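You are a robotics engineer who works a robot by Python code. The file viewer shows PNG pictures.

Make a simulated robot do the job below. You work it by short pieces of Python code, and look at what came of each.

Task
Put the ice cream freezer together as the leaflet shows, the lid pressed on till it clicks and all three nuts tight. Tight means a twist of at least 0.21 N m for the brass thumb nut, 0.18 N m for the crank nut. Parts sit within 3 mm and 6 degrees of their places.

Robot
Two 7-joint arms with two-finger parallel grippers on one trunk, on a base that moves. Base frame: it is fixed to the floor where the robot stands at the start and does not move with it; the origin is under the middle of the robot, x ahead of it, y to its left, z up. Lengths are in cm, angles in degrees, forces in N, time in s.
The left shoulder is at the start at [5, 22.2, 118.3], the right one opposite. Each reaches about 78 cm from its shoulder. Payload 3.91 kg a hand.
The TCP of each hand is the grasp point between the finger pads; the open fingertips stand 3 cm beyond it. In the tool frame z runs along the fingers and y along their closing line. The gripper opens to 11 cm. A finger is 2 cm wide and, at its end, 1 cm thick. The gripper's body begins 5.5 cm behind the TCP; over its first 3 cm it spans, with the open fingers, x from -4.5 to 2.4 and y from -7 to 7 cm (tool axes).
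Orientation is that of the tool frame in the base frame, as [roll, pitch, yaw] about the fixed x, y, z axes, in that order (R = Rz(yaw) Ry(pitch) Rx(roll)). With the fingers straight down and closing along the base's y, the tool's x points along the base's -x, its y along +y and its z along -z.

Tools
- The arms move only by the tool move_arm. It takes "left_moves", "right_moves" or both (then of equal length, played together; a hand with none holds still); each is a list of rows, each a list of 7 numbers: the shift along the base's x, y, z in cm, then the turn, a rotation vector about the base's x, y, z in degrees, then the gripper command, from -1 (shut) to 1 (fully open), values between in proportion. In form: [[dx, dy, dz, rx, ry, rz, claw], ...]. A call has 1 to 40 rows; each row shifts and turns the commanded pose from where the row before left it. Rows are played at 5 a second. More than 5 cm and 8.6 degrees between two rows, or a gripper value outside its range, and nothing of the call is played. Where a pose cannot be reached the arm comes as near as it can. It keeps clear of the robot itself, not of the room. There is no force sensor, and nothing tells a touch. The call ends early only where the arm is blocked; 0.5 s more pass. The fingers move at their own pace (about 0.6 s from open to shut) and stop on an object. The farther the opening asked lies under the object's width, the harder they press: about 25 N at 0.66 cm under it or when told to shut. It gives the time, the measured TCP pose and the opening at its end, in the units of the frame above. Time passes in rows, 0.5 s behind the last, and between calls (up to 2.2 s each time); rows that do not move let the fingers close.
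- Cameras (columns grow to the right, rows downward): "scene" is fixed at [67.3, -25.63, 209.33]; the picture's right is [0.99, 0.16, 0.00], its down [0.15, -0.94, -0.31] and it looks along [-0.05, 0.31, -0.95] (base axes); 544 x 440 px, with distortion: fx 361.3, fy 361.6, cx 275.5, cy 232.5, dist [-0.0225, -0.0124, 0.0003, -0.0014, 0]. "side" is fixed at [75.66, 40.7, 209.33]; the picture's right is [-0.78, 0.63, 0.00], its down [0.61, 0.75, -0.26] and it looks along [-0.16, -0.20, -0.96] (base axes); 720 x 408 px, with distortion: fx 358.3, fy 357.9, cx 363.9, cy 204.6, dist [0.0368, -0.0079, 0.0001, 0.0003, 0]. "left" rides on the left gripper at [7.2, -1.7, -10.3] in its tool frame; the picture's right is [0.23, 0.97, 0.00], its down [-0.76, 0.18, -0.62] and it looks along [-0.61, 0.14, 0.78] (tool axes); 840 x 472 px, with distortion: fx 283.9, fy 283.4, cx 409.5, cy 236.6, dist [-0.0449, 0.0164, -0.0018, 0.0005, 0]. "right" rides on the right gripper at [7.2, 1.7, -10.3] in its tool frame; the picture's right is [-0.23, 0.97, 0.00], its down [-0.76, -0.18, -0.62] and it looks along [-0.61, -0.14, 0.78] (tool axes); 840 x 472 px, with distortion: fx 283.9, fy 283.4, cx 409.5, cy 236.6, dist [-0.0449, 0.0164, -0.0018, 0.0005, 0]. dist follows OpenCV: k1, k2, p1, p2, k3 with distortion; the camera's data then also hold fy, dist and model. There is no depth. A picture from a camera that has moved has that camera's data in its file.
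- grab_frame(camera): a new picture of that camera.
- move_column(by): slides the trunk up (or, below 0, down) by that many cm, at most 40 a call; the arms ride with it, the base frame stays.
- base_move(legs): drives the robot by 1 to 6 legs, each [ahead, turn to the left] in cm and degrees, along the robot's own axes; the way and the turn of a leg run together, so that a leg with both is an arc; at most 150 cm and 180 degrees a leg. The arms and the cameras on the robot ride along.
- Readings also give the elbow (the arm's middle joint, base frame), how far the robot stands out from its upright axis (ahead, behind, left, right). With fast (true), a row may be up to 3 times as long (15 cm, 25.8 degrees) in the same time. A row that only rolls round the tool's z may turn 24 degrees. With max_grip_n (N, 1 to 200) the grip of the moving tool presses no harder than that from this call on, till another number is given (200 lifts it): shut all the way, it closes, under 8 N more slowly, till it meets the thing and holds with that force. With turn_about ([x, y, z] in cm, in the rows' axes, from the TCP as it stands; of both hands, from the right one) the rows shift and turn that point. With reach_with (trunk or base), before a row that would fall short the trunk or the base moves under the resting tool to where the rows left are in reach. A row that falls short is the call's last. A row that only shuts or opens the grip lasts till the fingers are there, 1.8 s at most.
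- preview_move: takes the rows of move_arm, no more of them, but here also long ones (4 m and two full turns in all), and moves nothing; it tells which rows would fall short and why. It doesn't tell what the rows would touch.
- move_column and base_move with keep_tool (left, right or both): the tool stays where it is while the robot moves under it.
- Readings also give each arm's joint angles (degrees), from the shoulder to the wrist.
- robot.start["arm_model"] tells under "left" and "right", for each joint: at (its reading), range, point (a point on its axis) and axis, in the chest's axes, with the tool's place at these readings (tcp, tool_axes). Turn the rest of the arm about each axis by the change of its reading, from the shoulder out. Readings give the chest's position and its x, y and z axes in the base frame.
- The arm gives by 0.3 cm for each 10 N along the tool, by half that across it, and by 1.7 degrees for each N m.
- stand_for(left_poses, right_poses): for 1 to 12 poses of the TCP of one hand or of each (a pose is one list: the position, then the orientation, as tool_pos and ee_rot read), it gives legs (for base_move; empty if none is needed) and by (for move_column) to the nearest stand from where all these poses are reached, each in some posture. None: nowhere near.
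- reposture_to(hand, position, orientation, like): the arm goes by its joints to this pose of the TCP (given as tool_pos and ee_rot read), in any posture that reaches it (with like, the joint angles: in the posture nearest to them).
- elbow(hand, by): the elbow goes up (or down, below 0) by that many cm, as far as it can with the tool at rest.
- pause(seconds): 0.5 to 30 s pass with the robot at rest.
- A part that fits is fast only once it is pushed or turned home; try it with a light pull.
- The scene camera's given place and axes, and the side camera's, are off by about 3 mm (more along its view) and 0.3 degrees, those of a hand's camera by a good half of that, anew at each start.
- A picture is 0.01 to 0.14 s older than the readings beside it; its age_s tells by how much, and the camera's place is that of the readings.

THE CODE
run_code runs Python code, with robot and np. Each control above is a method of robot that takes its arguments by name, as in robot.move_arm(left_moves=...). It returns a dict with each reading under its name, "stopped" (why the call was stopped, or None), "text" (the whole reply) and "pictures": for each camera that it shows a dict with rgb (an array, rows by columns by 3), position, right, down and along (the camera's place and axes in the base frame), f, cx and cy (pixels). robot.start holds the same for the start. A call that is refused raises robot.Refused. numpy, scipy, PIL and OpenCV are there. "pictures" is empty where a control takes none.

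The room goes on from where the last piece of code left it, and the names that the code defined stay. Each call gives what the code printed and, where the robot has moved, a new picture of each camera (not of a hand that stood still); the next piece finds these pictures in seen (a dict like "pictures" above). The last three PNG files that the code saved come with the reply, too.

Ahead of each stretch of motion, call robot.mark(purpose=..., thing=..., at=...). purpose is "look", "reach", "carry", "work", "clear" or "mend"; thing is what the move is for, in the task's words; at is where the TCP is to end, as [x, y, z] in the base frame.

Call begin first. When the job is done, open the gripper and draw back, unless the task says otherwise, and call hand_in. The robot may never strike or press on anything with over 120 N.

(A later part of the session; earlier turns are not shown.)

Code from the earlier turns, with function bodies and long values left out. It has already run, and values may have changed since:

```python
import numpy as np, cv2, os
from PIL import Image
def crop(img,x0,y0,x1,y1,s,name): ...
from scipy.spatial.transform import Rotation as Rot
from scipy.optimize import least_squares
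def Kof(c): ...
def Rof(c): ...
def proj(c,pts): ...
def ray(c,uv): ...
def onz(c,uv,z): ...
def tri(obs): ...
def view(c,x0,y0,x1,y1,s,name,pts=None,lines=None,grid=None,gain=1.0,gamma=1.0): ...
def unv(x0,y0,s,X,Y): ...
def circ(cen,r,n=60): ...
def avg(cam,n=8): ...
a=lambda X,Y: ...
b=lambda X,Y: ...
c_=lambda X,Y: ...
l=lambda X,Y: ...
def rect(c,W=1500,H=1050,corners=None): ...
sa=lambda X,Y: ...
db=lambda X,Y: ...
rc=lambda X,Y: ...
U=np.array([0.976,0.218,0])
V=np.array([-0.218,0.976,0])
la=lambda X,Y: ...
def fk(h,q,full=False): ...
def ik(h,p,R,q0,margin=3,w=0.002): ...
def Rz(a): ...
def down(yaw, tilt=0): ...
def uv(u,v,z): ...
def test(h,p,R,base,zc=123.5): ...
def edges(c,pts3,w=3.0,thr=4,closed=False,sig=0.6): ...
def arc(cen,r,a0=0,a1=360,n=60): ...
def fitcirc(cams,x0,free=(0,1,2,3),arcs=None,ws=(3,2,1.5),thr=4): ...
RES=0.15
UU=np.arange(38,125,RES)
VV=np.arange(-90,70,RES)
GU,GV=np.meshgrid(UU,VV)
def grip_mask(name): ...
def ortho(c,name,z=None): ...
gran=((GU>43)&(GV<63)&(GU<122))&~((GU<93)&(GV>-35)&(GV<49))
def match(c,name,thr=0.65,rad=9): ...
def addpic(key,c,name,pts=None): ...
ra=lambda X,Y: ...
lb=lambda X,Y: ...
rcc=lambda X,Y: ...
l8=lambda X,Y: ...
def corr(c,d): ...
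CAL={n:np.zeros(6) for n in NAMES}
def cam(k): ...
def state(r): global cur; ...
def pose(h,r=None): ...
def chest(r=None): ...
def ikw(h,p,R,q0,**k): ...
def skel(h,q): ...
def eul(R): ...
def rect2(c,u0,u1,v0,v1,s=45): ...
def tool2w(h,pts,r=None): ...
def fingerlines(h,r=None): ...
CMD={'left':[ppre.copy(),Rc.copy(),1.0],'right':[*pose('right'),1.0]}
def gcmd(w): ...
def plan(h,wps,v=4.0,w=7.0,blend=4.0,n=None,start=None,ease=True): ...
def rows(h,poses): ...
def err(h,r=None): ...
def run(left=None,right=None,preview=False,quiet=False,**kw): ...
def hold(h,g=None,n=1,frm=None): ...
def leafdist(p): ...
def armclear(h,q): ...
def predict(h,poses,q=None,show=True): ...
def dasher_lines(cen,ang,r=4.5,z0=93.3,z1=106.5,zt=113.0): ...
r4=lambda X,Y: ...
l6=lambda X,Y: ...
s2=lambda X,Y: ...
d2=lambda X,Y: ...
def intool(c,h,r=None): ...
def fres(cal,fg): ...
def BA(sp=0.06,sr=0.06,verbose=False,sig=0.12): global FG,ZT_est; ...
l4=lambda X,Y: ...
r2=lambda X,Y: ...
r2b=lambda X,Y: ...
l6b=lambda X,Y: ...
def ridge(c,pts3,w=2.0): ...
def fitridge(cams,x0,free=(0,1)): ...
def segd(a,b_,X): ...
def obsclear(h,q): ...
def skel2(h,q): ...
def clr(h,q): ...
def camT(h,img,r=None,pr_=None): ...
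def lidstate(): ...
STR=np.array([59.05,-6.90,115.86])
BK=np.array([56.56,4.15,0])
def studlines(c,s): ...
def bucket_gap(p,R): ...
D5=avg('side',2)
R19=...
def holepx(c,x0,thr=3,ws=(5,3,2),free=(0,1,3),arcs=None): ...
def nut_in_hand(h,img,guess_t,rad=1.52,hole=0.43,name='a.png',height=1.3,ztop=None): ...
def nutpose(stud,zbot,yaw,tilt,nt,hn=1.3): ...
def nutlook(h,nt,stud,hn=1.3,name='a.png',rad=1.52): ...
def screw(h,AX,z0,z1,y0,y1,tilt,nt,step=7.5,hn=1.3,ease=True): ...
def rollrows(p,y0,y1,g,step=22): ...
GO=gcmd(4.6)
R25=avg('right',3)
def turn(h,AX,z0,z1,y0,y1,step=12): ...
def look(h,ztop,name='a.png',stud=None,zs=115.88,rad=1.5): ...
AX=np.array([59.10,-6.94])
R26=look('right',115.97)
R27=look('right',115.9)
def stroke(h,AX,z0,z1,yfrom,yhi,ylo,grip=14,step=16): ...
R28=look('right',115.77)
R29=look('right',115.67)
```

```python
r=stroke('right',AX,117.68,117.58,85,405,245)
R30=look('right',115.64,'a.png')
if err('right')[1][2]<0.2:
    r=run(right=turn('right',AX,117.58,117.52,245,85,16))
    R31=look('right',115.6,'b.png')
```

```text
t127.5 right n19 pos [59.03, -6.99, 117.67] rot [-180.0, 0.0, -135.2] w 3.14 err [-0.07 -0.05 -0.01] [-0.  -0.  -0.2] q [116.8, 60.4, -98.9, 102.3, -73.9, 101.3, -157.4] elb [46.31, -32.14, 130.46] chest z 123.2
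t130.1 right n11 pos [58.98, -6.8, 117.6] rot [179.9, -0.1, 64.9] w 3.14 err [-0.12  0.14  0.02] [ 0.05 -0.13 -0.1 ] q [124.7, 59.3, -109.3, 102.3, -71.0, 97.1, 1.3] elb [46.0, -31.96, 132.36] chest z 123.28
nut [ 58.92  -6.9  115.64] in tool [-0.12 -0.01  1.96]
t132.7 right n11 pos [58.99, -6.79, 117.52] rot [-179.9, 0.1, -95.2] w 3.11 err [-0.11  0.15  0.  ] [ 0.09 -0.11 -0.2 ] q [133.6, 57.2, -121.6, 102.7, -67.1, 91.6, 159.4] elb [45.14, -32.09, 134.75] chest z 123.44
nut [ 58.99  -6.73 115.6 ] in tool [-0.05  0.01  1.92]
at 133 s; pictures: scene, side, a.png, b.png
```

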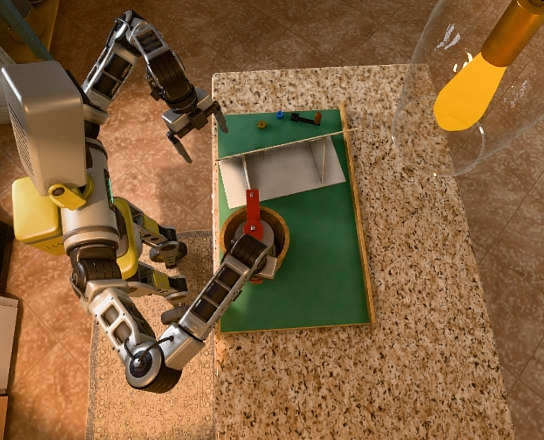

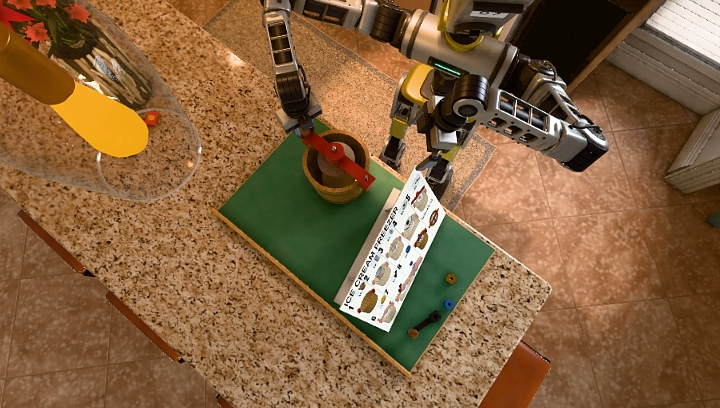

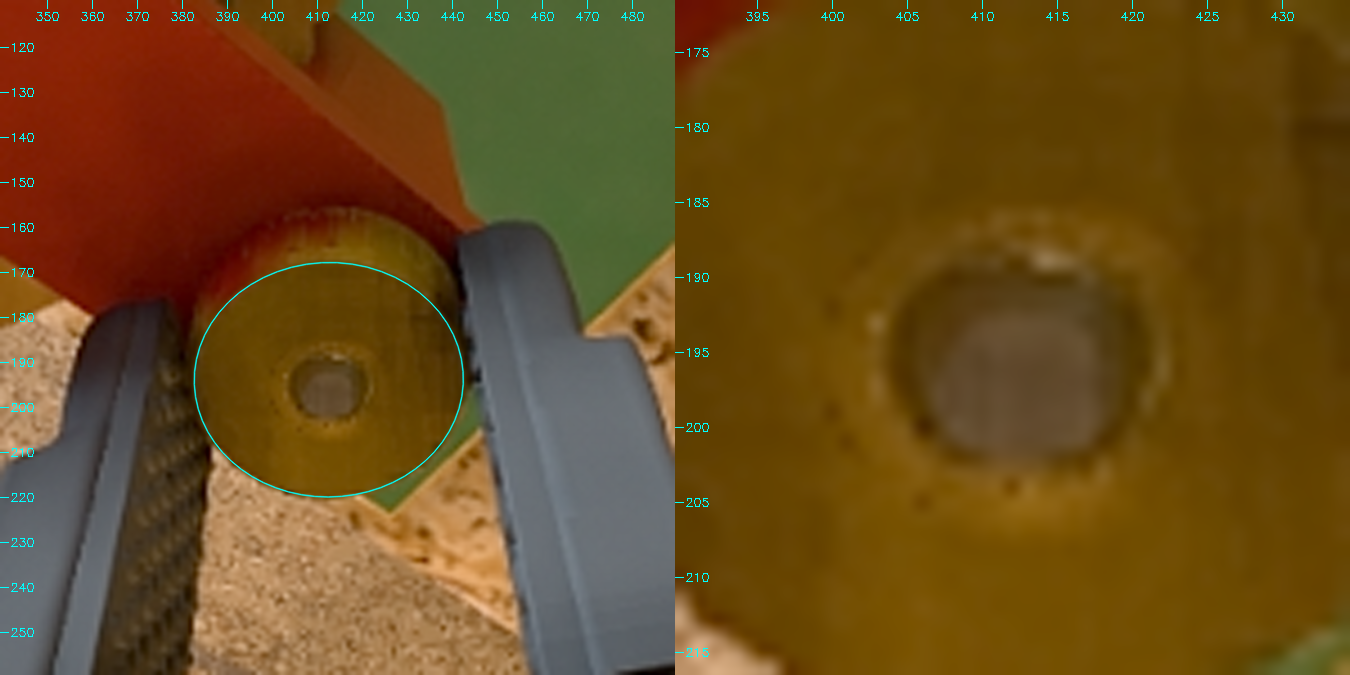

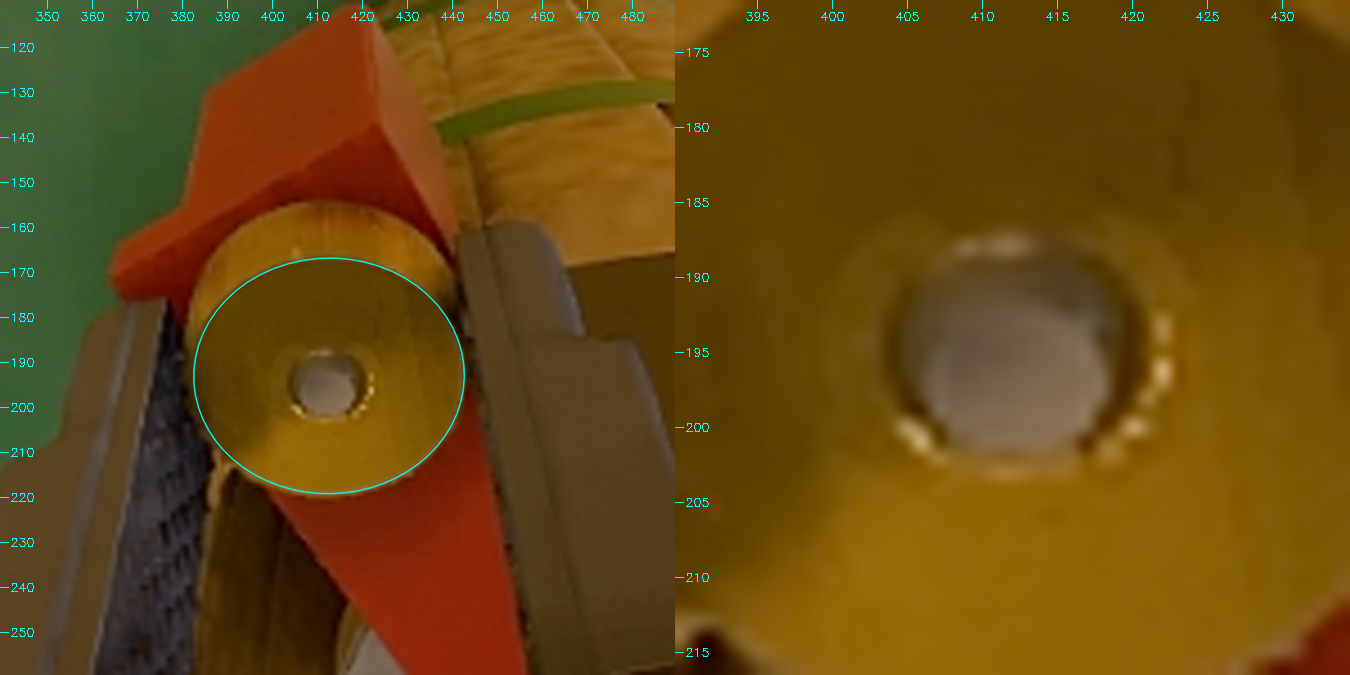

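```python
R31=avg('right',10)
def topview(im,h,zt_tool=1.85,rad=1.5,N=360,ext=1.75):
    c0=camT(h,im,pr_=(np.zeros(3),down(0,0)))
    x,e,n=fitcirc([c0],[0,0,-zt_tool,rad],free=(0,1),ws=(6,3,1.5))
    g=np.linspace(-ext,ext,N);X,Y=np.meshgrid(g,g)
    m=proj(c0,np.c_[x[0]+Y.ravel(),x[1]+X.ravel(),np.full(N*N,x[2])]).reshape(N,N,2).astype(np.float32)
    o=cv2.remap(im['rgb'].astype(np.float32),m[...,0],m[...,1],cv2.INTER_CUBIC).mean(2)
    return o
def enh(o,s=14): 
    d=np.log(o+5);d=d-cv2.GaussianBlur(d,(0,0),s);return np.clip(128+d*1300,0,255).astype(np.uint8)
tv=[enh(topview(im,'right')) for im in(R26,R27,R28,R29,R30,R31)]
Image.fromarray(np.vstack([np.hstack(tv[:3]),np.hstack(tv[3:])])).save('a.png')
```

```text
code78:11: RuntimeWarning: invalid value encountered in log
  d=np.log(o+5);d=d-cv2.GaussianBlur(d,(0,0),s);return np.clip(128+d*1300,0,255).astype(np.uint8)
code78:11: RuntimeWarning: invalid value encountered in cast
  d=np.log(o+5);d=d-cv2.GaussianBlur(d,(0,0),s);return np.clip(128+d*1300,0,255).astype(np.uint8)
at 133 s; pictures: a.png
```

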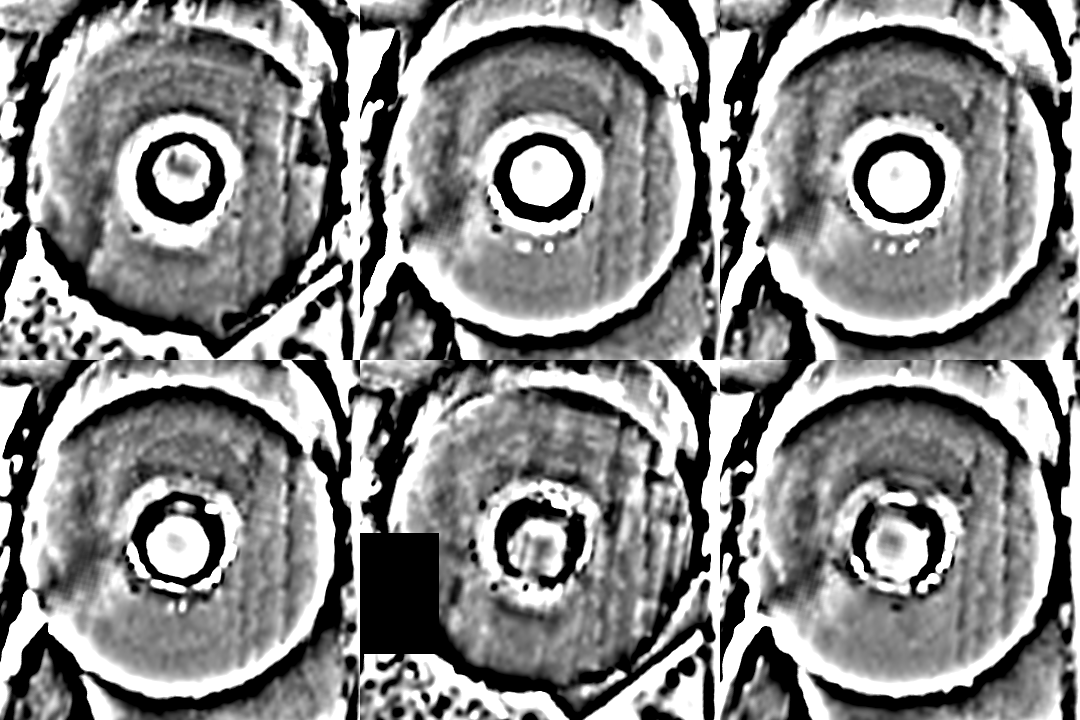

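```python
def shift(ref,im,box,rad=6):
    x0,y0,x1,y1=box
    f=lambda a:cv2.GaussianBlur(np.log(a['rgb'].astype(np.float32)+8),(0,0),0.7)
    A=f(ref);B=f(im);s=8
    t=cv2.resize(A[y0:y1,x0:x1],None,fx=s,fy=s,interpolation=cv2.INTER_CUBIC);w=cv2.resize(B[y0-rad:y1+rad,x0-rad:x1+rad],None,fx=s,fy=s,interpolation=cv2.INTER_CUBIC)
    rr=cv2.matchTemplate(w,t,cv2.TM_CCOEFF_NORMED);y,x=np.unravel_index(rr.argmax(),rr.shape);return np.array([x/s-rad,y/s-rad]),round(float(rr.max()),3)
for im in(R27,R28,R29,R31):
    a_=shift(R27,im,(358,152,380,182));b_=shift(R27,im,(405,105,445,145));n_=shift(R27,im,(392,208,432,228));n2=shift(R27,im,(385,162,440,182))
    print('bar',a_,b_,'nut',n_,n2,'nut-bar',n2[0][1]-(a_[0][1]+b_[0][1])/2)
Image.fromarray(np.hstack([view(im,400,182,426,208,13,None,grid=5,gamma=0.75) for im in(R27,R28,R29,R31)])).save('a.png')
L15=avg('left',6);view(L15,275,205,335,255,14,'b.png',grid=10,gamma=0.7)
```

```text
bar (array([0., 0.]), 1.0) (array([0., 0.]), 1.0) nut (array([0., 0.]), 1.0) (array([0., 0.]), 0.999) nut-bar 0.0
bar (array([-0.38,  0.5 ]), 0.991) (array([0., 0.]), 0.992) nut (array([-0.5,  0. ]), 0.989) (array([-0.25, -0.12]), 0.927) nut-bar -0.375
bar (array([-0.38,  1.75]), 0.97) (array([0.12, 1.88]), 0.99) nut (array([-0.38,  1.  ]), 0.983) (array([0., 1.]), 0.954) nut-bar -0.8125
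bar (array([-0.38,  0.88]), 0.982) (array([0.  , 0.25]), 0.989) nut (array([-1.  , -0.12]), 0.971) (array([-0.25, -0.62]), 0.964) nut-bar -1.1875
at 133 s; pictures: a.png, b.png
```

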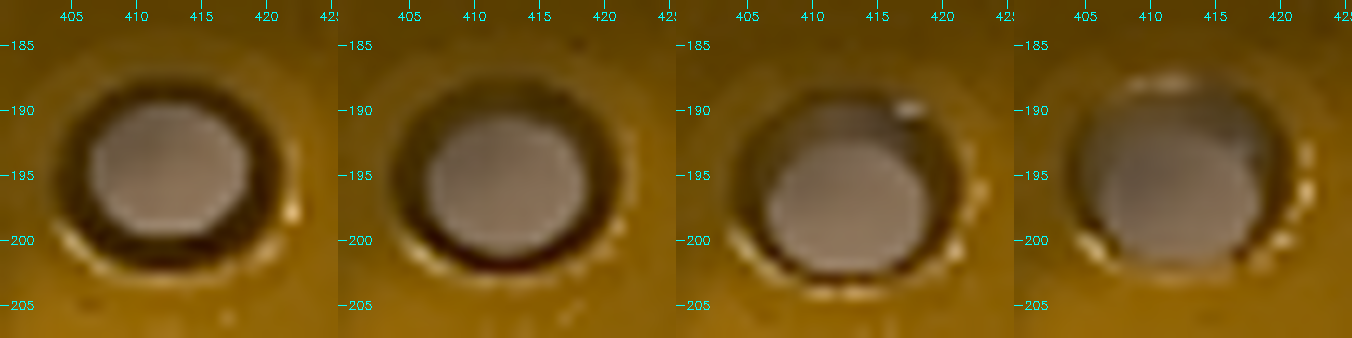

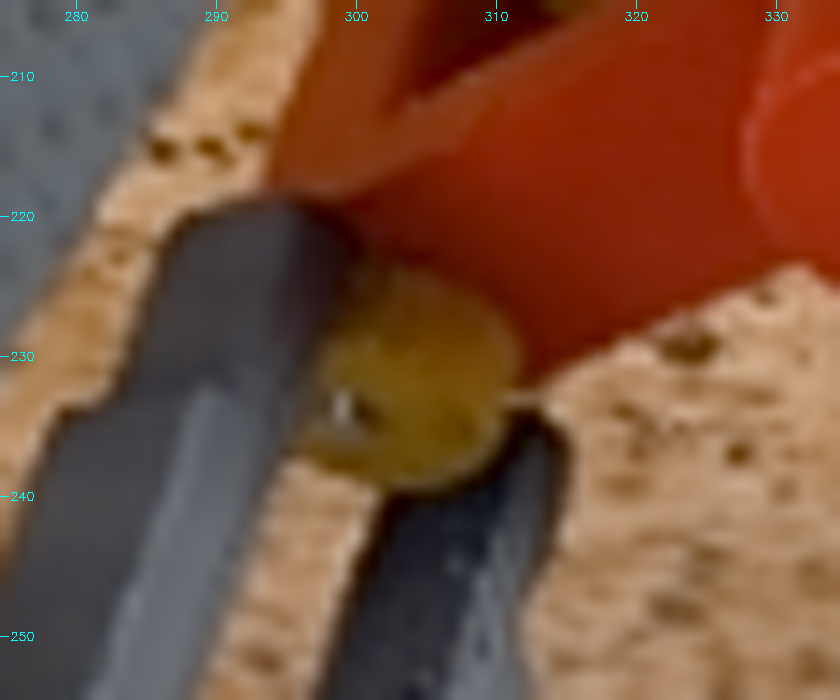

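```python
pv=np.r_[AX,117.6]
ps=[(CMD['right'][0],CMD['right'][1],GO)]+rollrows(pv,85,405,GO)+[(pv,down(405,0),GO),(pv,down(405,0),-1)]
run(right=ps,max_grip_n=22)
y=405
for dy in(40,50,60):
    r=run(right=turn('right',AX,117.58,117.56,y,y-dy,14));y-=dy
    if err('right')[1][2]>0.45: break
R32=look('right',115.58)
```

```text
t137.5 right n19 pos [58.91, -6.93, 117.48] rot [179.9, 0.0, -135.1] w 3.1 err [-0.19  0.01 -0.12] [ 0.07  0.07 -0.1 ] q [115.7, 60.7, -97.9, 102.6, -74.4, 101.4, -157.4] elb [46.67, -31.99, 130.11] chest z 123.31
t138.5 right n3 pos [58.92, -6.89, 117.47] rot [-180.0, 0.0, -175.1] w 3.11 err [-0.18  0.05 -0.09] [-0.  -0.  -0.1] q [117.1, 60.5, -99.9, 102.7, -74.0, 100.5, -117.5] elb [46.19, -32.04, 130.54] chest z 123.5
t139.8 right n5 pos [58.95, -6.91, 117.41] rot [-179.9, -0.1, 135.6] w 3.07 err [-0.15  0.03 -0.15] [-0.    0.14  0.6 ] q [119.7, 60.1, -103.0, 102.6, -72.9, 99.5, -68.5] elb [46.1, -32.08, 131.16] chest z 123.31
nut [ 59.06  -7.03 115.58] in tool [-0.16 -0.    1.83]
at 140 s; pictures: scene, right, side, a.png
```

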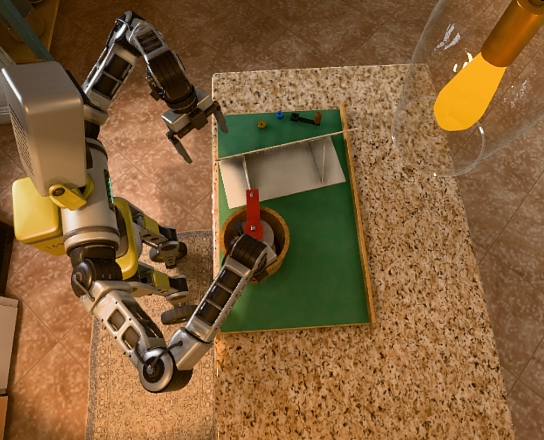

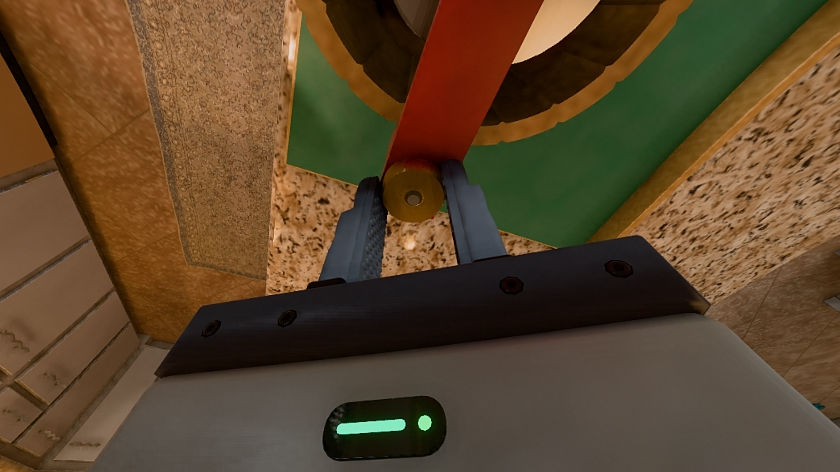

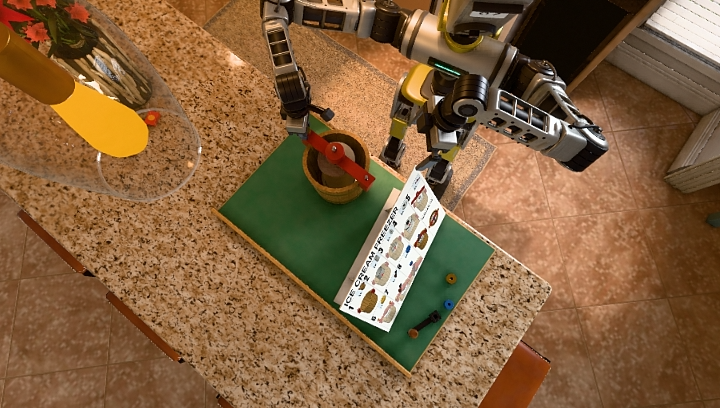

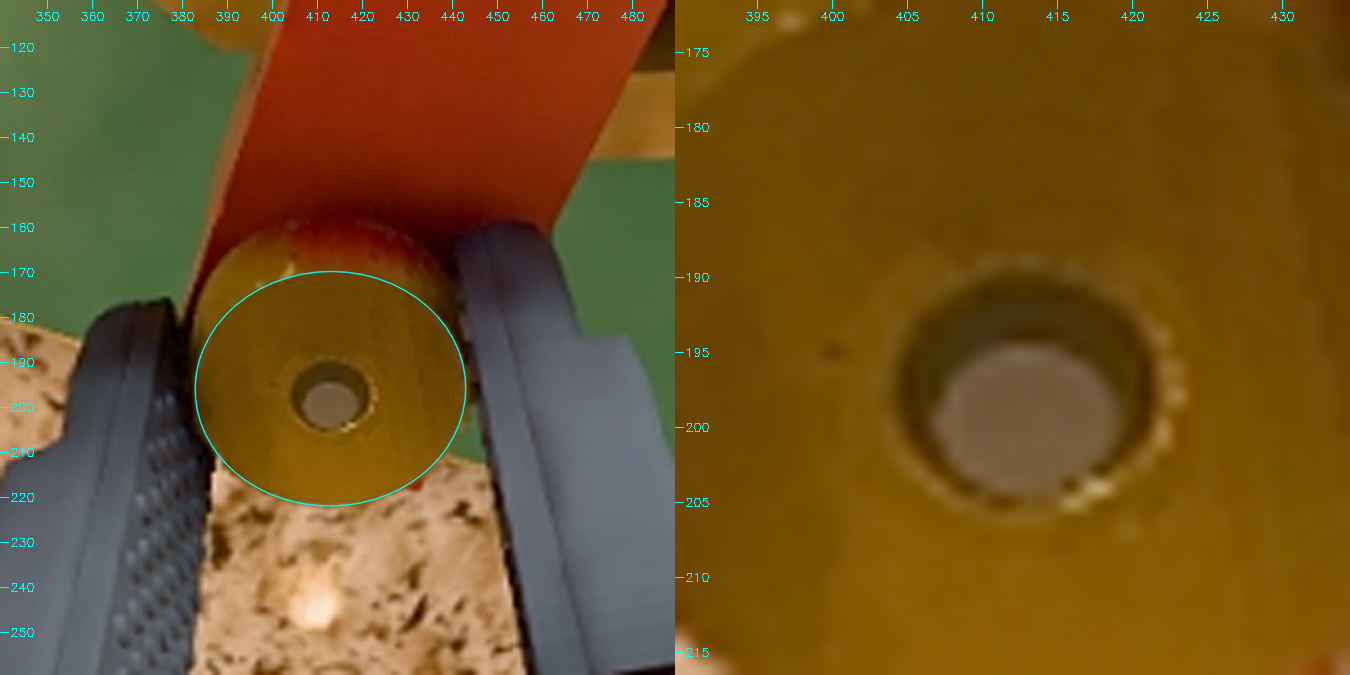

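```python
r=run(right=turn('right',AX,117.56,117.56,y,y-8,4));y-=8
R33=look('right',115.58)
print(shift(R32,R33,(404,188,424,208)))
S5=avg('scene',3);D5b=avg('side',3)
print('bucket now',fitcirc([corr(D5b,CAL['side'])],[*BK[:2],110.3,10.0],free=(0,1),arcs=[(-30,80)],ws=(2,1)),'at start',fitcirc([cam('D')],[*BK[:2],110.3,10.0],free=(0,1),arcs=[(-30,80)],ws=(2,1)))
print(shift(D5,D5b,(355,168,380,195)))
```

```text
t140.6 right n2 pos [58.95, -6.89, 117.41] rot [-180.0, -0.1, 127.4] w 3.12 err [-0.15  0.05 -0.15] [0.08 0.06 0.4 ] q [119.8, 60.1, -103.1, 102.6, -72.8, 99.4, -60.4] elb [46.1, -32.08, 131.16] chest z 123.31
nut [ 59.06  -7.03 115.58] in tool [-0.18 -0.    1.83]
(array([-0.12,  0.  ]), 0.94)
bucket now (array([ 56.55,   4.15, 110.3 ,  10.  ]), np.float64(0.09413518878199546), 54) at start (array([ 56.54,   4.14, 110.3 ,  10.  ]), np.float64(0.09961641297915912), 60)
(array([0., 0.]), 0.941)
at 141 s; pictures: scene, right, side, a.png
```

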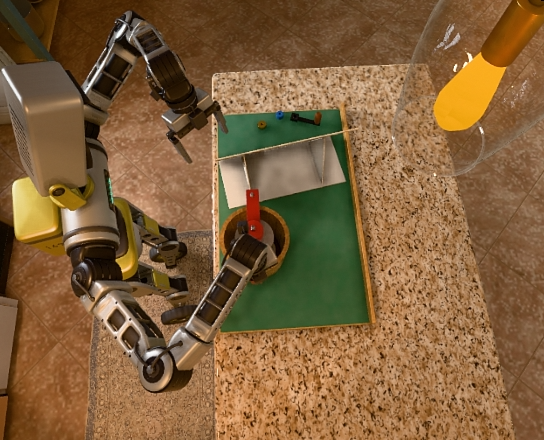

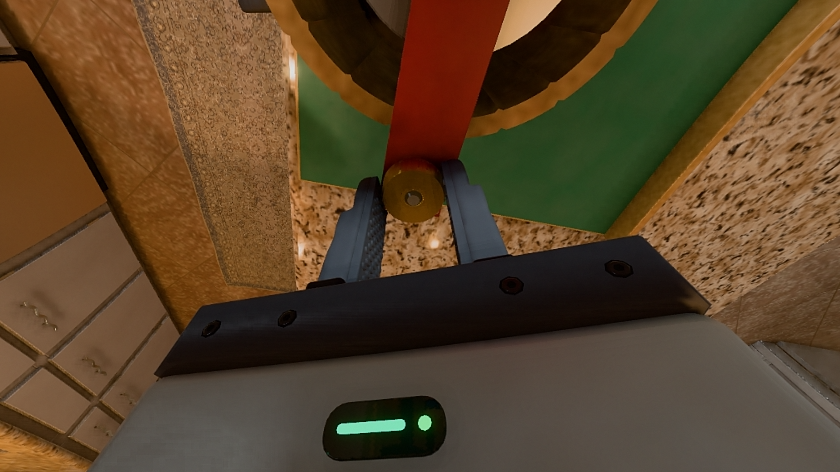

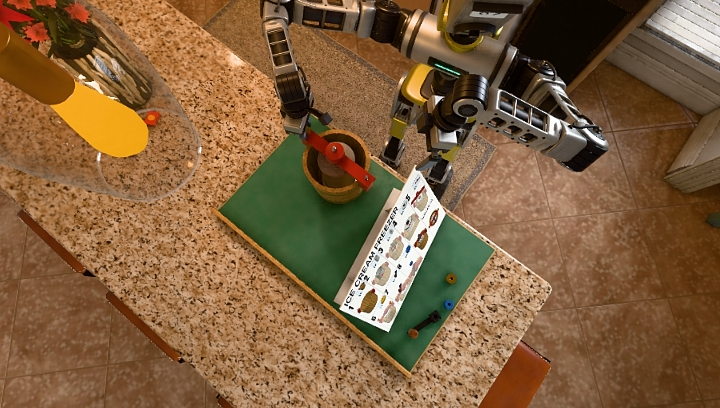

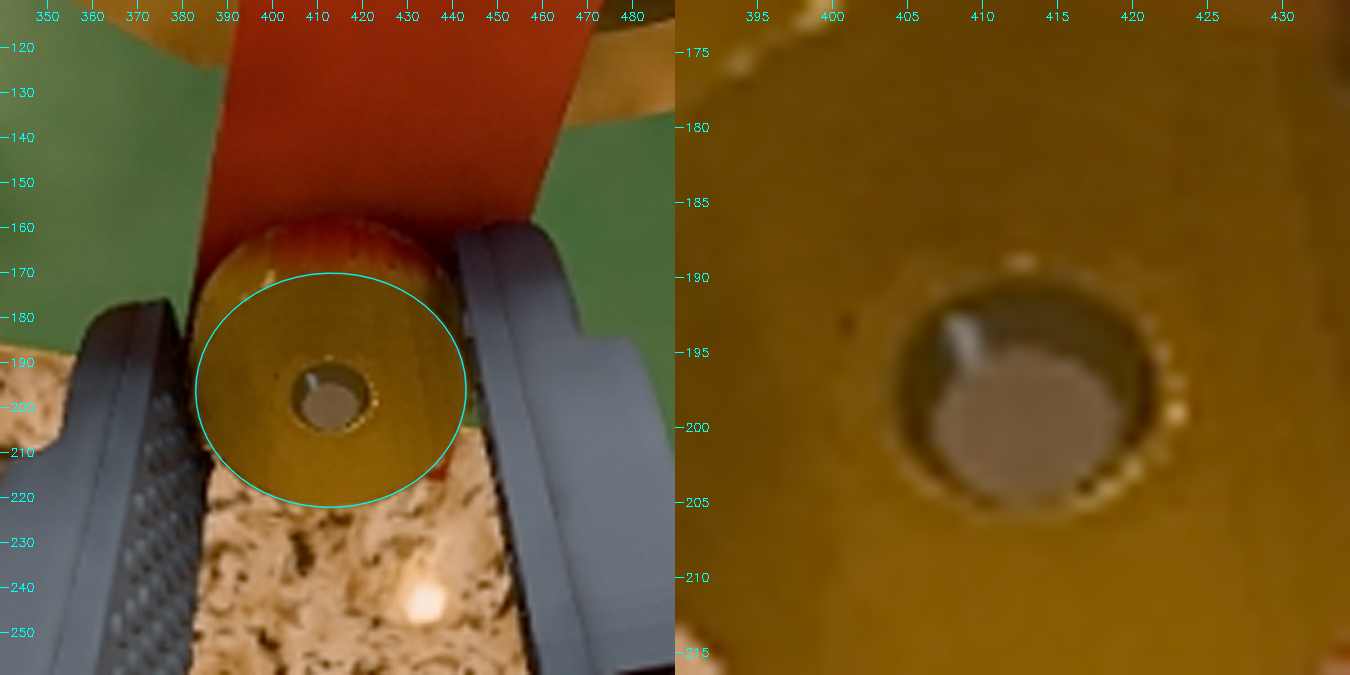

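```python
def relyaw(h,A,B,zs,tcp,R):
    """turn and shift of the hand between two pictures, from the counter's pattern"""
    c0=camT(h,A,pr_=(tcp,R));ga=cv2.cvtColor(A['rgb'],cv2.COLOR_RGB2GRAY);gb=cv2.cvtColor(B['rgb'],cv2.COLOR_RGB2GRAY)
    mk=np.zeros_like(ga);mk[5:250,5:835]=255;mk&=(grip_mask(h)*255);mk[140:,300:540]=0
    pts=cv2.goodFeaturesToTrack(ga,500,0.01,6,mask=mk)
    nb=lambda g:np.clip(128+(g.astype(np.float32)-cv2.GaussianBlur(g.astype(np.float32),(0,0),6))/g.mean()*200,0,255).astype(np.uint8)
    p2,s_,e_=cv2.calcOpticalFlowPyrLK(nb(ga),nb(gb),pts,None,winSize=(15,15),maxLevel=2,criteria=(3,50,0.001));ok=s_.ravel()==1
    pa=pts.reshape(-1,2)[ok];pb=p2.reshape(-1,2)[ok];X=onz(c0,pa,zs);low=(X@U)<41;X[low]=onz(c0,pa[low],0) if low.any() else X[low]
    def f(x):
        c=camT(h,A,pr_=(tcp+x[3:],Rot.from_rotvec(np.radians(x[:3])).as_matrix()@R));return np.r_[(proj(c,X)-pb).ravel(),x[3:]*3]
    r_=least_squares(f,np.zeros(6),loss='cauchy',f_scale=0.1);return r_.x,np.median(abs(r_.fun)),len(pa)
r=run(right=turn('right',AX,117.56,117.56,y,y-12,4),max_grip_n=200);y-=12
Ra=avg('right',1);Ra2=avg('right',3)
r=run(right=hold('right',GO))
Rb=avg('right',3)
print(relyaw('right',Ra,Rb,92.1,*pose('right')),relyaw('right',Ra2,Rb,92.1,*pose('right')))
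Image.fromarray(np.hstack([view(im,390,172,435,217,10,None,grid=5,gamma=0.75) for im in(R33,Ra2,Rb)])).save('a.png')
```

```text
t141.6 right n3 pos [58.99, -6.93, 117.41] rot [-180.0, -0.1, 114.8] w 3.08 err [-0.11  0.01 -0.15] [ 0.09  0.04 -0.2 ] q [122.1, 59.9, -105.9, 102.4, -72.0, 98.4, -48.2] elb [45.87, -32.1, 131.4] chest z 123.23
t142.1 right n1 pos [58.99, -6.93, 117.41] rot [-180.0, -0.1, 114.8] w 4.61 err [-0.11  0.01 -0.15] [ 0.09  0.04 -0.2 ] q [122.1, 59.9, -105.9, 102.4, -72.0, 98.4, -48.1] elb [45.87, -32.1, 131.4] chest z 123.23
(array([ 0.  ,  0.  , -0.13,  0.01, -0.  ,  0.  ]), np.float64(0.0271108841394323), 500) (array([ 0.  ,  0.  , -0.13,  0.01, -0.  ,  0.  ]), np.float64(0.02589946000580312), 500)
at 142 s; pictures: scene, right, side, a.png
```

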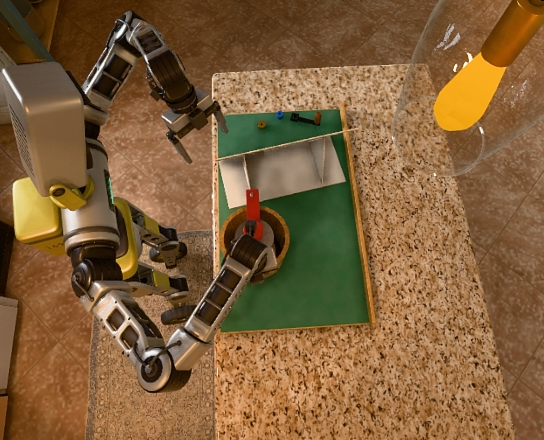

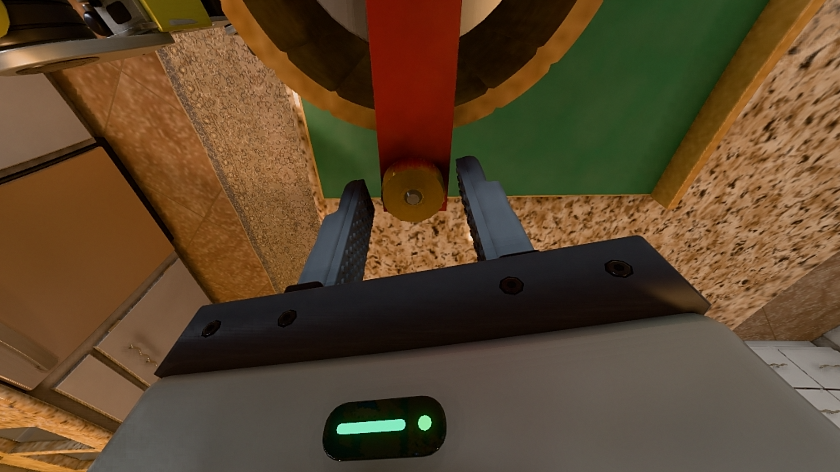

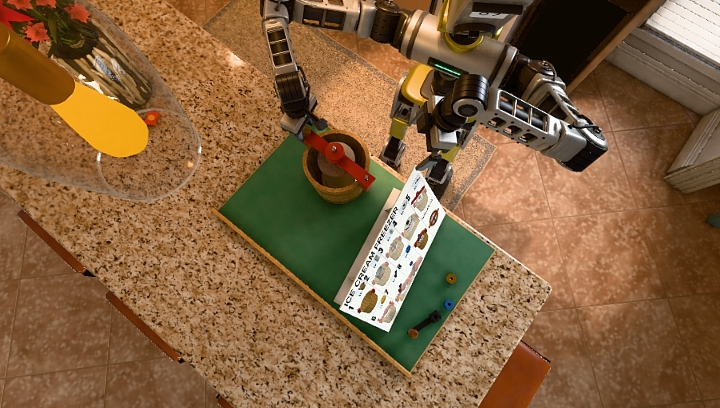

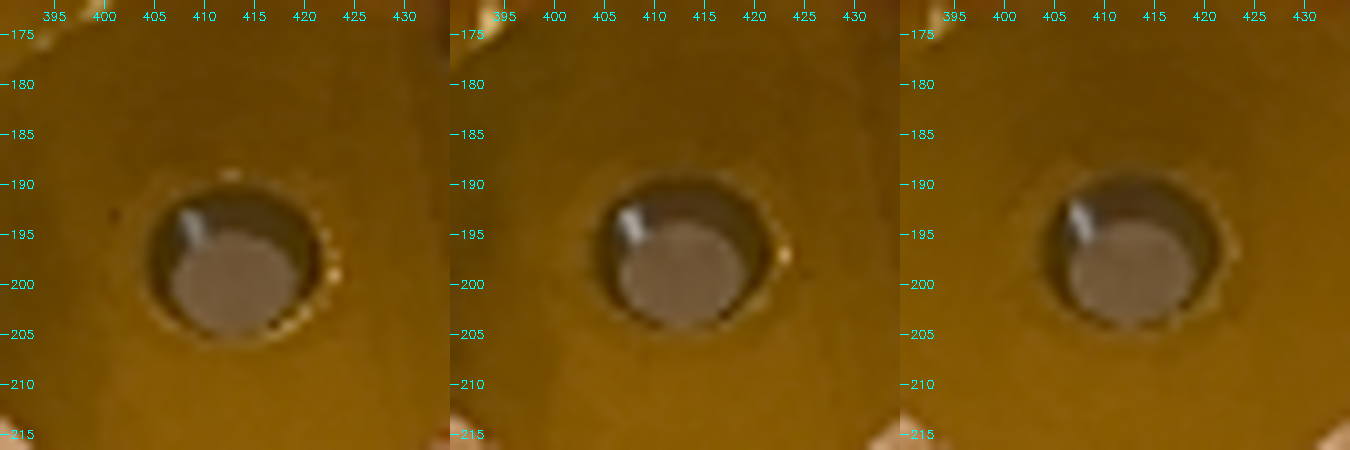

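```python
def ortho_pts(c,name,z,GUU,GVV):
    pts=(GUU[...,None]*U+GVV[...,None]*V+np.array([0,0,z])).reshape(-1,3);q=(pts-c['position'])@Rof(c).T
    good=((q[:,2]>1)&(np.hypot(q[:,0],q[:,1])<1.8*q[:,2]));pts[~good]=c['position']+Rof(c)[2]*10
    m=proj(c,pts).reshape(GUU.shape+(2,)).astype(np.float32);g=cv2.cvtColor(c['rgb'],cv2.COLOR_RGB2GRAY).astype(np.float32)
    o=cv2.remap(g,m[...,0],m[...,1],cv2.INTER_CUBIC)
    mk=grip_mask(name) if name in('left','right') else np.ones(g.shape,np.uint8)
    return o,(cv2.remap(mk,m[...,0],m[...,1],cv2.INTER_NEAREST)>0)&good.reshape(GUU.shape)
def truepose(h,im,pr0,verbose=False):
    """TCP pose that makes the picture's granite fit the scene camera's"""
    c0=camT(h,im,pr_=pr0);cS=cam('S');z=ZT_est
    oA,okA=ortho_pts(cS,'scene',z,GU,GV);oB,okB=ortho_pts(c0,h,z,GU,GV)
    bp=lambda o:cv2.GaussianBlur(o,(0,0),1.5)-cv2.GaussianBlur(o,(0,0),8)
    oA=bp(oA);oB=bp(oB);X=[];ob=[];Hh=14;rad=7
    for i in range(Hh+10,len(VV)-Hh-10,12):
        for j in range(Hh+10,len(UU)-Hh-10,12):
            sl=(slice(i-Hh,i+Hh+1),slice(j-Hh,j+Hh+1))
            if not(okB[i,j] and okB[sl].all() and okA[sl].all() and gran[sl].all()): continue
            rr=cv2.matchTemplate(oB[i-Hh-rad:i+Hh+rad+1,j-Hh-rad:j+Hh+rad+1],oA[sl],cv2.TM_CCOEFF_NORMED);y,x=np.unravel_index(rr.argmax(),rr.shape)
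            if rr.max()<0.75 or min(x,y)==0 or max(x,y)==2*rad: continue
            p=rr[y-1:y+2,x-1:x+2];gq=np.array([p[1,2]-p[1,0],p[2,1]-p[0,1]])/2;hxy=(p[2,2]-p[2,0]-p[0,2]+p[0,0])/4
            dxy=-np.linalg.solve(np.array([[p[1,2]-2*p[1,1]+p[1,0],hxy],[hxy,p[2,1]-2*p[1,1]+p[0,1]]]),gq)
            X.append(uv(UU[j],VV[i],z));ob.append(proj(c0,uv(UU[j]+(x-rad+dxy[0])*RES,VV[i]+(y-rad+dxy[1])*RES,z))[0])
    if len(X)<6: return None
    X=np.array(X);ob=np.array(ob)
    def f(x):
        c=camT(h,im,pr_=(pr0[0]+x[3:],Rot.from_rotvec(np.radians(x[:3])).as_matrix()@pr0[1]));return np.r_[(proj(c,X)-ob).ravel()/0.1,x/0.3]
    r_=least_squares(f,np.zeros(6),loss='cauchy',f_scale=2);return r_.x.round(2),len(X),round(float(np.median(abs(r_.fun)))*0.1,3)
for nm,im,yy,zz in[('R25 open',R25,405,118.0),('R26',R26,245,117.8),('R27',R27,85,117.68),('R28',R28,85,117.62),('R29',R29,85,117.52),('R30',R30,245,117.58),('R31',R31,85,117.52),('R32',R32,315,117.56),('R33',R33,307,117.56),('Ra',Ra2,295,117.56),('Rb open',Rb,295,117.56)]:
    print(nm,truepose('right',im,(np.r_[AX,zz],down(yy,0))))
```

```text
R25 open (array([ 0.19,  0.08,  0.25, -0.15,  0.13, -0.03]), 327, 0.035)
R26 (array([-0.13, -0.04, -0.23, -0.08,  0.05,  0.08]), 125, 0.046)
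R27 (array([ 0.05,  0.05, -0.08, -0.14,  0.06,  0.21]), 206, 0.04)
R28 (array([ 0.18,  0.06,  0.05, -0.15,  0.08,  0.15]), 205, 0.045)
R29 (array([-0.18,  0.11, -0.24, -0.15,  0.05,  0.13]), 205, 0.043)
R30 (array([-0.07, -0.  , -0.16, -0.05,  0.11,  0.02]), 121, 0.042)
R31 (array([ 0.12, -0.03, -0.11, -0.15,  0.13,  0.02]), 204, 0.041)
R32 (array([-0.05,  0.01,  0.65, -0.16,  0.15, -0.1 ]), 107, 0.068)
R33 (array([-0.04,  0.03,  0.42, -0.13,  0.2 , -0.12]), 112, 0.065)
Ra (array([ 0.02,  0.  , -0.13, -0.09,  0.12, -0.12]), 141, 0.043)
Rb open (array([ 0.01,  0.  , -0.28, -0.08,  0.13, -0.13]), 148, 0.053)
at 142 s; pictures: none, as the robot has not moved
```

```python
r=run(right=hold('right',-1))
for k in range(4):
    r=run(right=turn('right',AX,117.6,117.6,y,y-30,10));y-=30
    if err('right')[1][2]>0.6: break
Ra=look('right',115.58)
```

```text
t143.1 right n1 pos [58.99, -6.93, 117.41] rot [-180.0, -0.1, 114.8] w 3.1 err [-0.11  0.01 -0.15] [ 0.09  0.04 -0.2 ] q [122.1, 59.9, -105.9, 102.4, -72.0, 98.4, -48.1] elb [45.87, -32.1, 131.4] chest z 123.23
t144.1 right n3 pos [59.03, -6.86, 117.35] rot [180.0, -0.2, 85.1] w 3.16 err [-0.07  0.08 -0.25] [ 0.2  -0.02  0.1 ] q [122.5, 59.8, -106.4, 102.4, -71.8, 98.2, -18.6] elb [45.89, -32.16, 131.78] chest z 123.22
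t145.0 right n3 pos [59.04, -6.88, 117.35] rot [-180.0, -0.1, 55.4] w 3.12 err [-0.06  0.06 -0.25] [ 0.08 -0.06  0.4 ] q [123.9, 59.7, -108.6, 102.6, -71.4, 97.1, 11.1] elb [46.03, -32.35, 132.31] chest z 123.51
t145.9 right n3 pos [59.02, -6.91, 117.34] rot [180.0, -0.2, 25.7] w 3.07 err [-0.08  0.03 -0.26] [ 0.09 -0.18  0.7 ] q [126.8, 59.1, -112.1, 102.6, -70.2, 95.9, 40.1] elb [45.41, -32.33, 132.69] chest z 123.22
nut [ 58.96  -6.94 115.58] in tool [-0.07  0.    1.76]
at 146 s; pictures: scene, right, side, a.png
```

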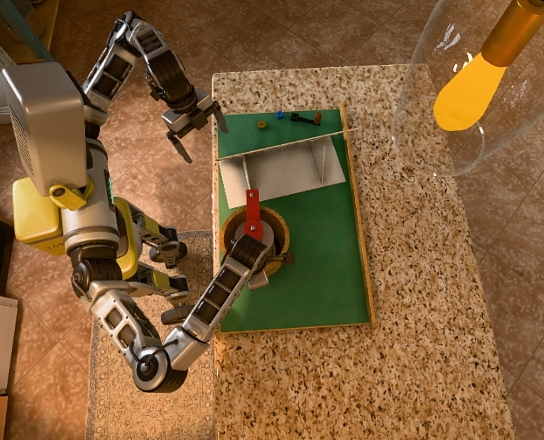

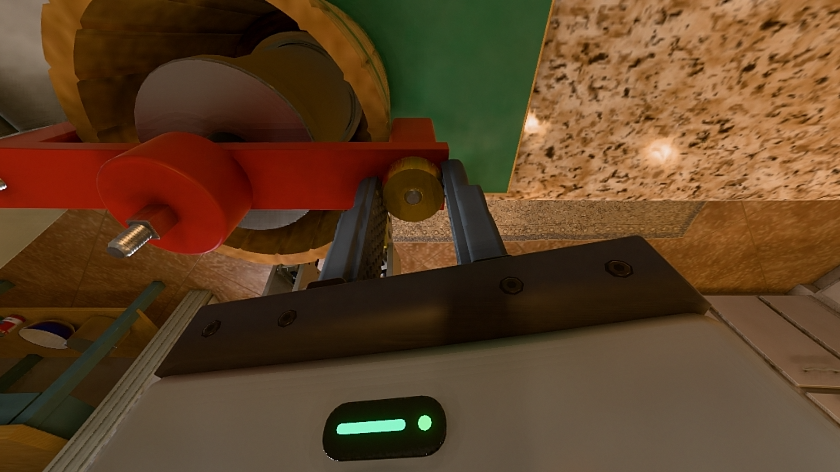

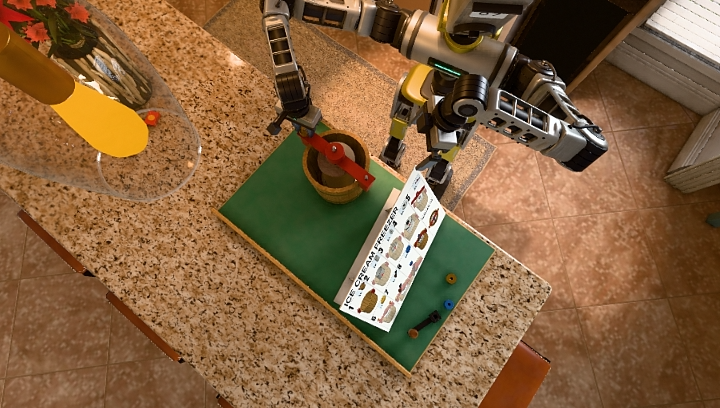

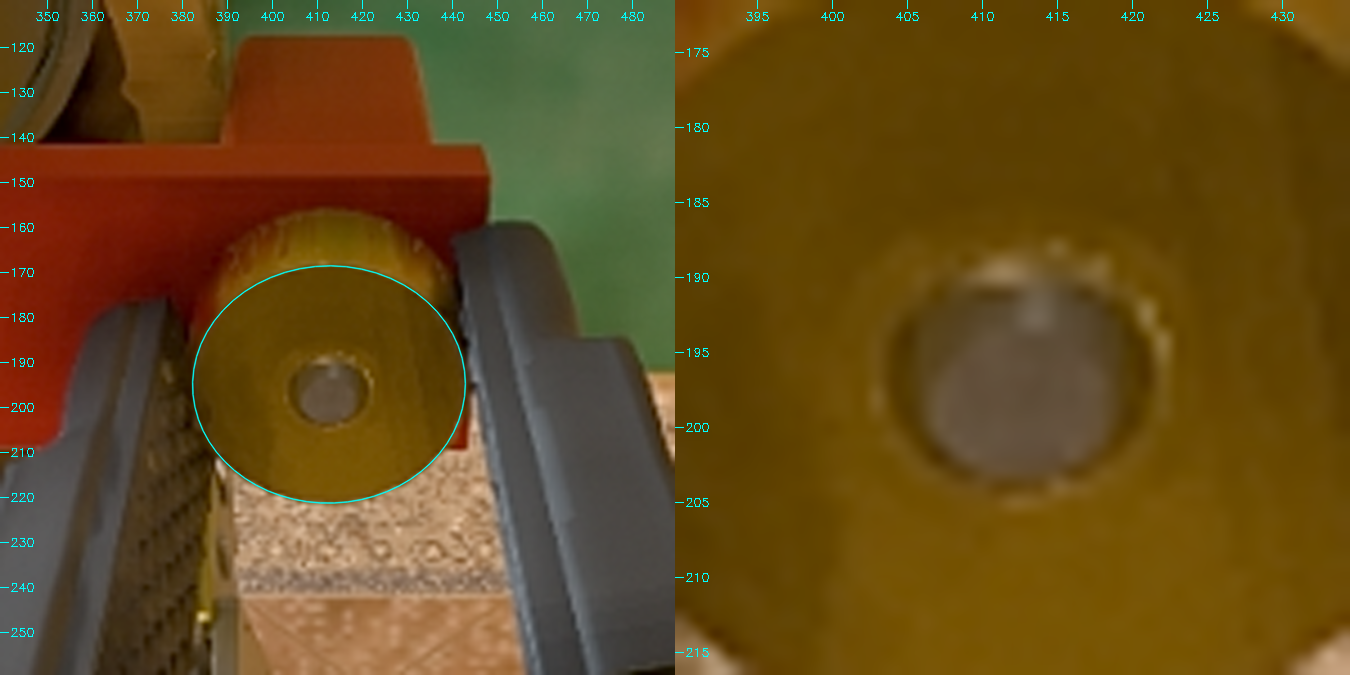

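```python
r=run(right=hold('right',GO))
Rb=avg('right',3)
print(relyaw('right',Ra,Rb,92.1,*pose('right')))
for im in(Ra,Rb): print(truepose('right',im,(CMD['right'][0],CMD['right'][1])))
```

```text
t146.4 right n1 pos [59.02, -6.91, 117.33] rot [179.9, -0.2, 24.7] w 4.6 err [-0.08  0.03 -0.27] [-0.01 -0.22 -0.3 ] q [126.9, 59.1, -112.1, 102.6, -70.2, 95.8, 41.1] elb [45.41, -32.33, 132.69] chest z 123.22
(array([-0.02, -0.  , -1.14, -0.  ,  0.  , -0.01]), np.float64(0.04890777647460709), 496)
(array([ 0.16, -0.07,  0.8 , -0.05,  0.05, -0.08]), 98, 0.085)
(array([ 0.14, -0.06, -0.34, -0.04,  0.05, -0.11]), 93, 0.072)
at 146 s; pictures: scene, right, side
```

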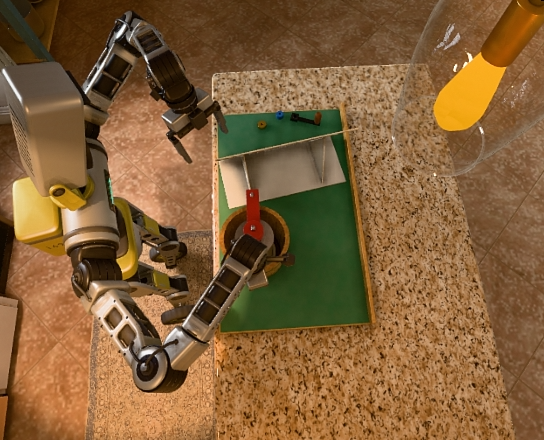

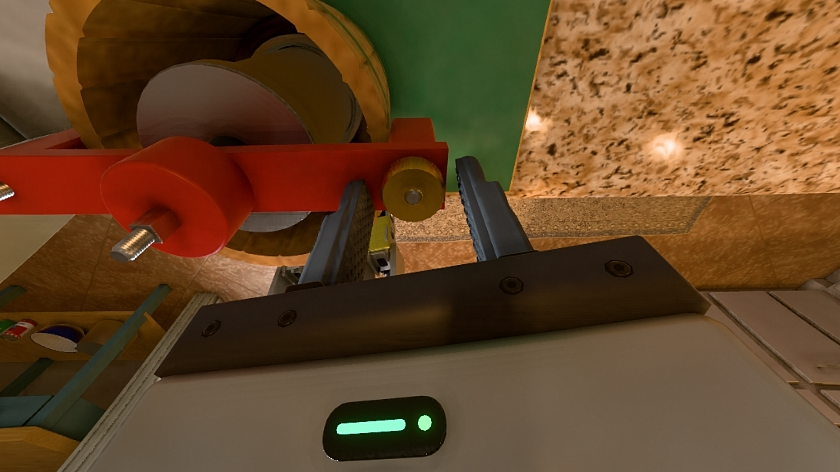

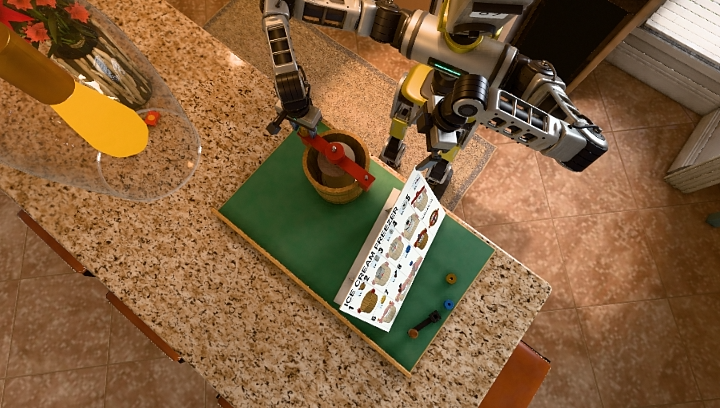

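```python
tp=truepose('right',Rb,(CMD['right'][0],CMD['right'][1]))[0]
c=camT('right',Rb,pr_=(CMD['right'][0]+tp[3:],Rot.from_rotvec(np.radians(tp[:3])).as_matrix()@CMD['right'][1]))
def lineoff(c,a,b_,dirv,w=4):
    t=0
    for it in range(3):
        pts=np.linspace(a,b_,25)+t*dirv;e,n,ok=edges(c,pts,w,2);q0=proj(c,pts);q1=proj(c,pts+0.1*dirv)
        t+=np.median((((e-q0)*n).sum(1)/(((q1-q0)*n).sum(1)/0.1))[ok]);w=2
    return t
zb=114.27
print('near top edge u',1.8+lineoff(c,np.r_[STR[:2],zb]+1.8*U-1.2*V,np.r_[STR[:2],zb]+1.8*U+5*V,U))
print('far top edge u',-1.7+lineoff(c,np.r_[STR[:2],zb]-1.7*U+4.5*V,np.r_[STR[:2],zb]-1.7*U+7.5*V,U))
xt,e,n=fitcirc([c],[*STR[:2],115.6,1.52],free=(2,3),arcs=[(100,280)],ws=(4,2,1.5),thr=2);print('top',xt,e)
xb_,e,n=fitcirc([c],[*STR[:2],114.4,1.6],free=(2,),arcs=[(-25,70)],ws=(4,2,1.5),thr=2);print('bottom silhouette',xb_,e)
# the same silhouette when the nut lay on the tray
c2=camT('right',R19,pr_=(np.array([70.77,3.36,98.6]),Rot.from_euler('xyz',[-179.9,7.0,-2.8],degrees=True).as_matrix()))
xt2,e,n=fitcirc([c2],[70.12,3.33,94.67,1.52],free=(2,3),arcs=[(100,260)],ws=(3,2,1.5),thr=2);xb2,e,n=fitcirc([c2],[70.12,3.33,93.45,1.6],free=(2,),arcs=[(-45,45)],ws=(3,2,1.5),thr=1.5);print(xt2,xb2)
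view(c,365,115,470,230,9,'a.png',lines=[proj(c,arc(xt[:3],xt[3])),proj(c,arc([*STR[:2],zb],1.6))],grid=10,gamma=0.7)
```

```text
near top edge u 1.8441781326645785
far top edge u -1.756122960730117
top [ 59.05  -6.9  115.83   1.5 ] 0.1742275513100871
bottom silhouette [ 59.05  -6.9  114.64   1.6 ] 0.08046253622595206
[70.12  3.33 94.62  1.57] [70.12  3.33 93.54  1.6 ]
at 146 s; pictures: a.png
```

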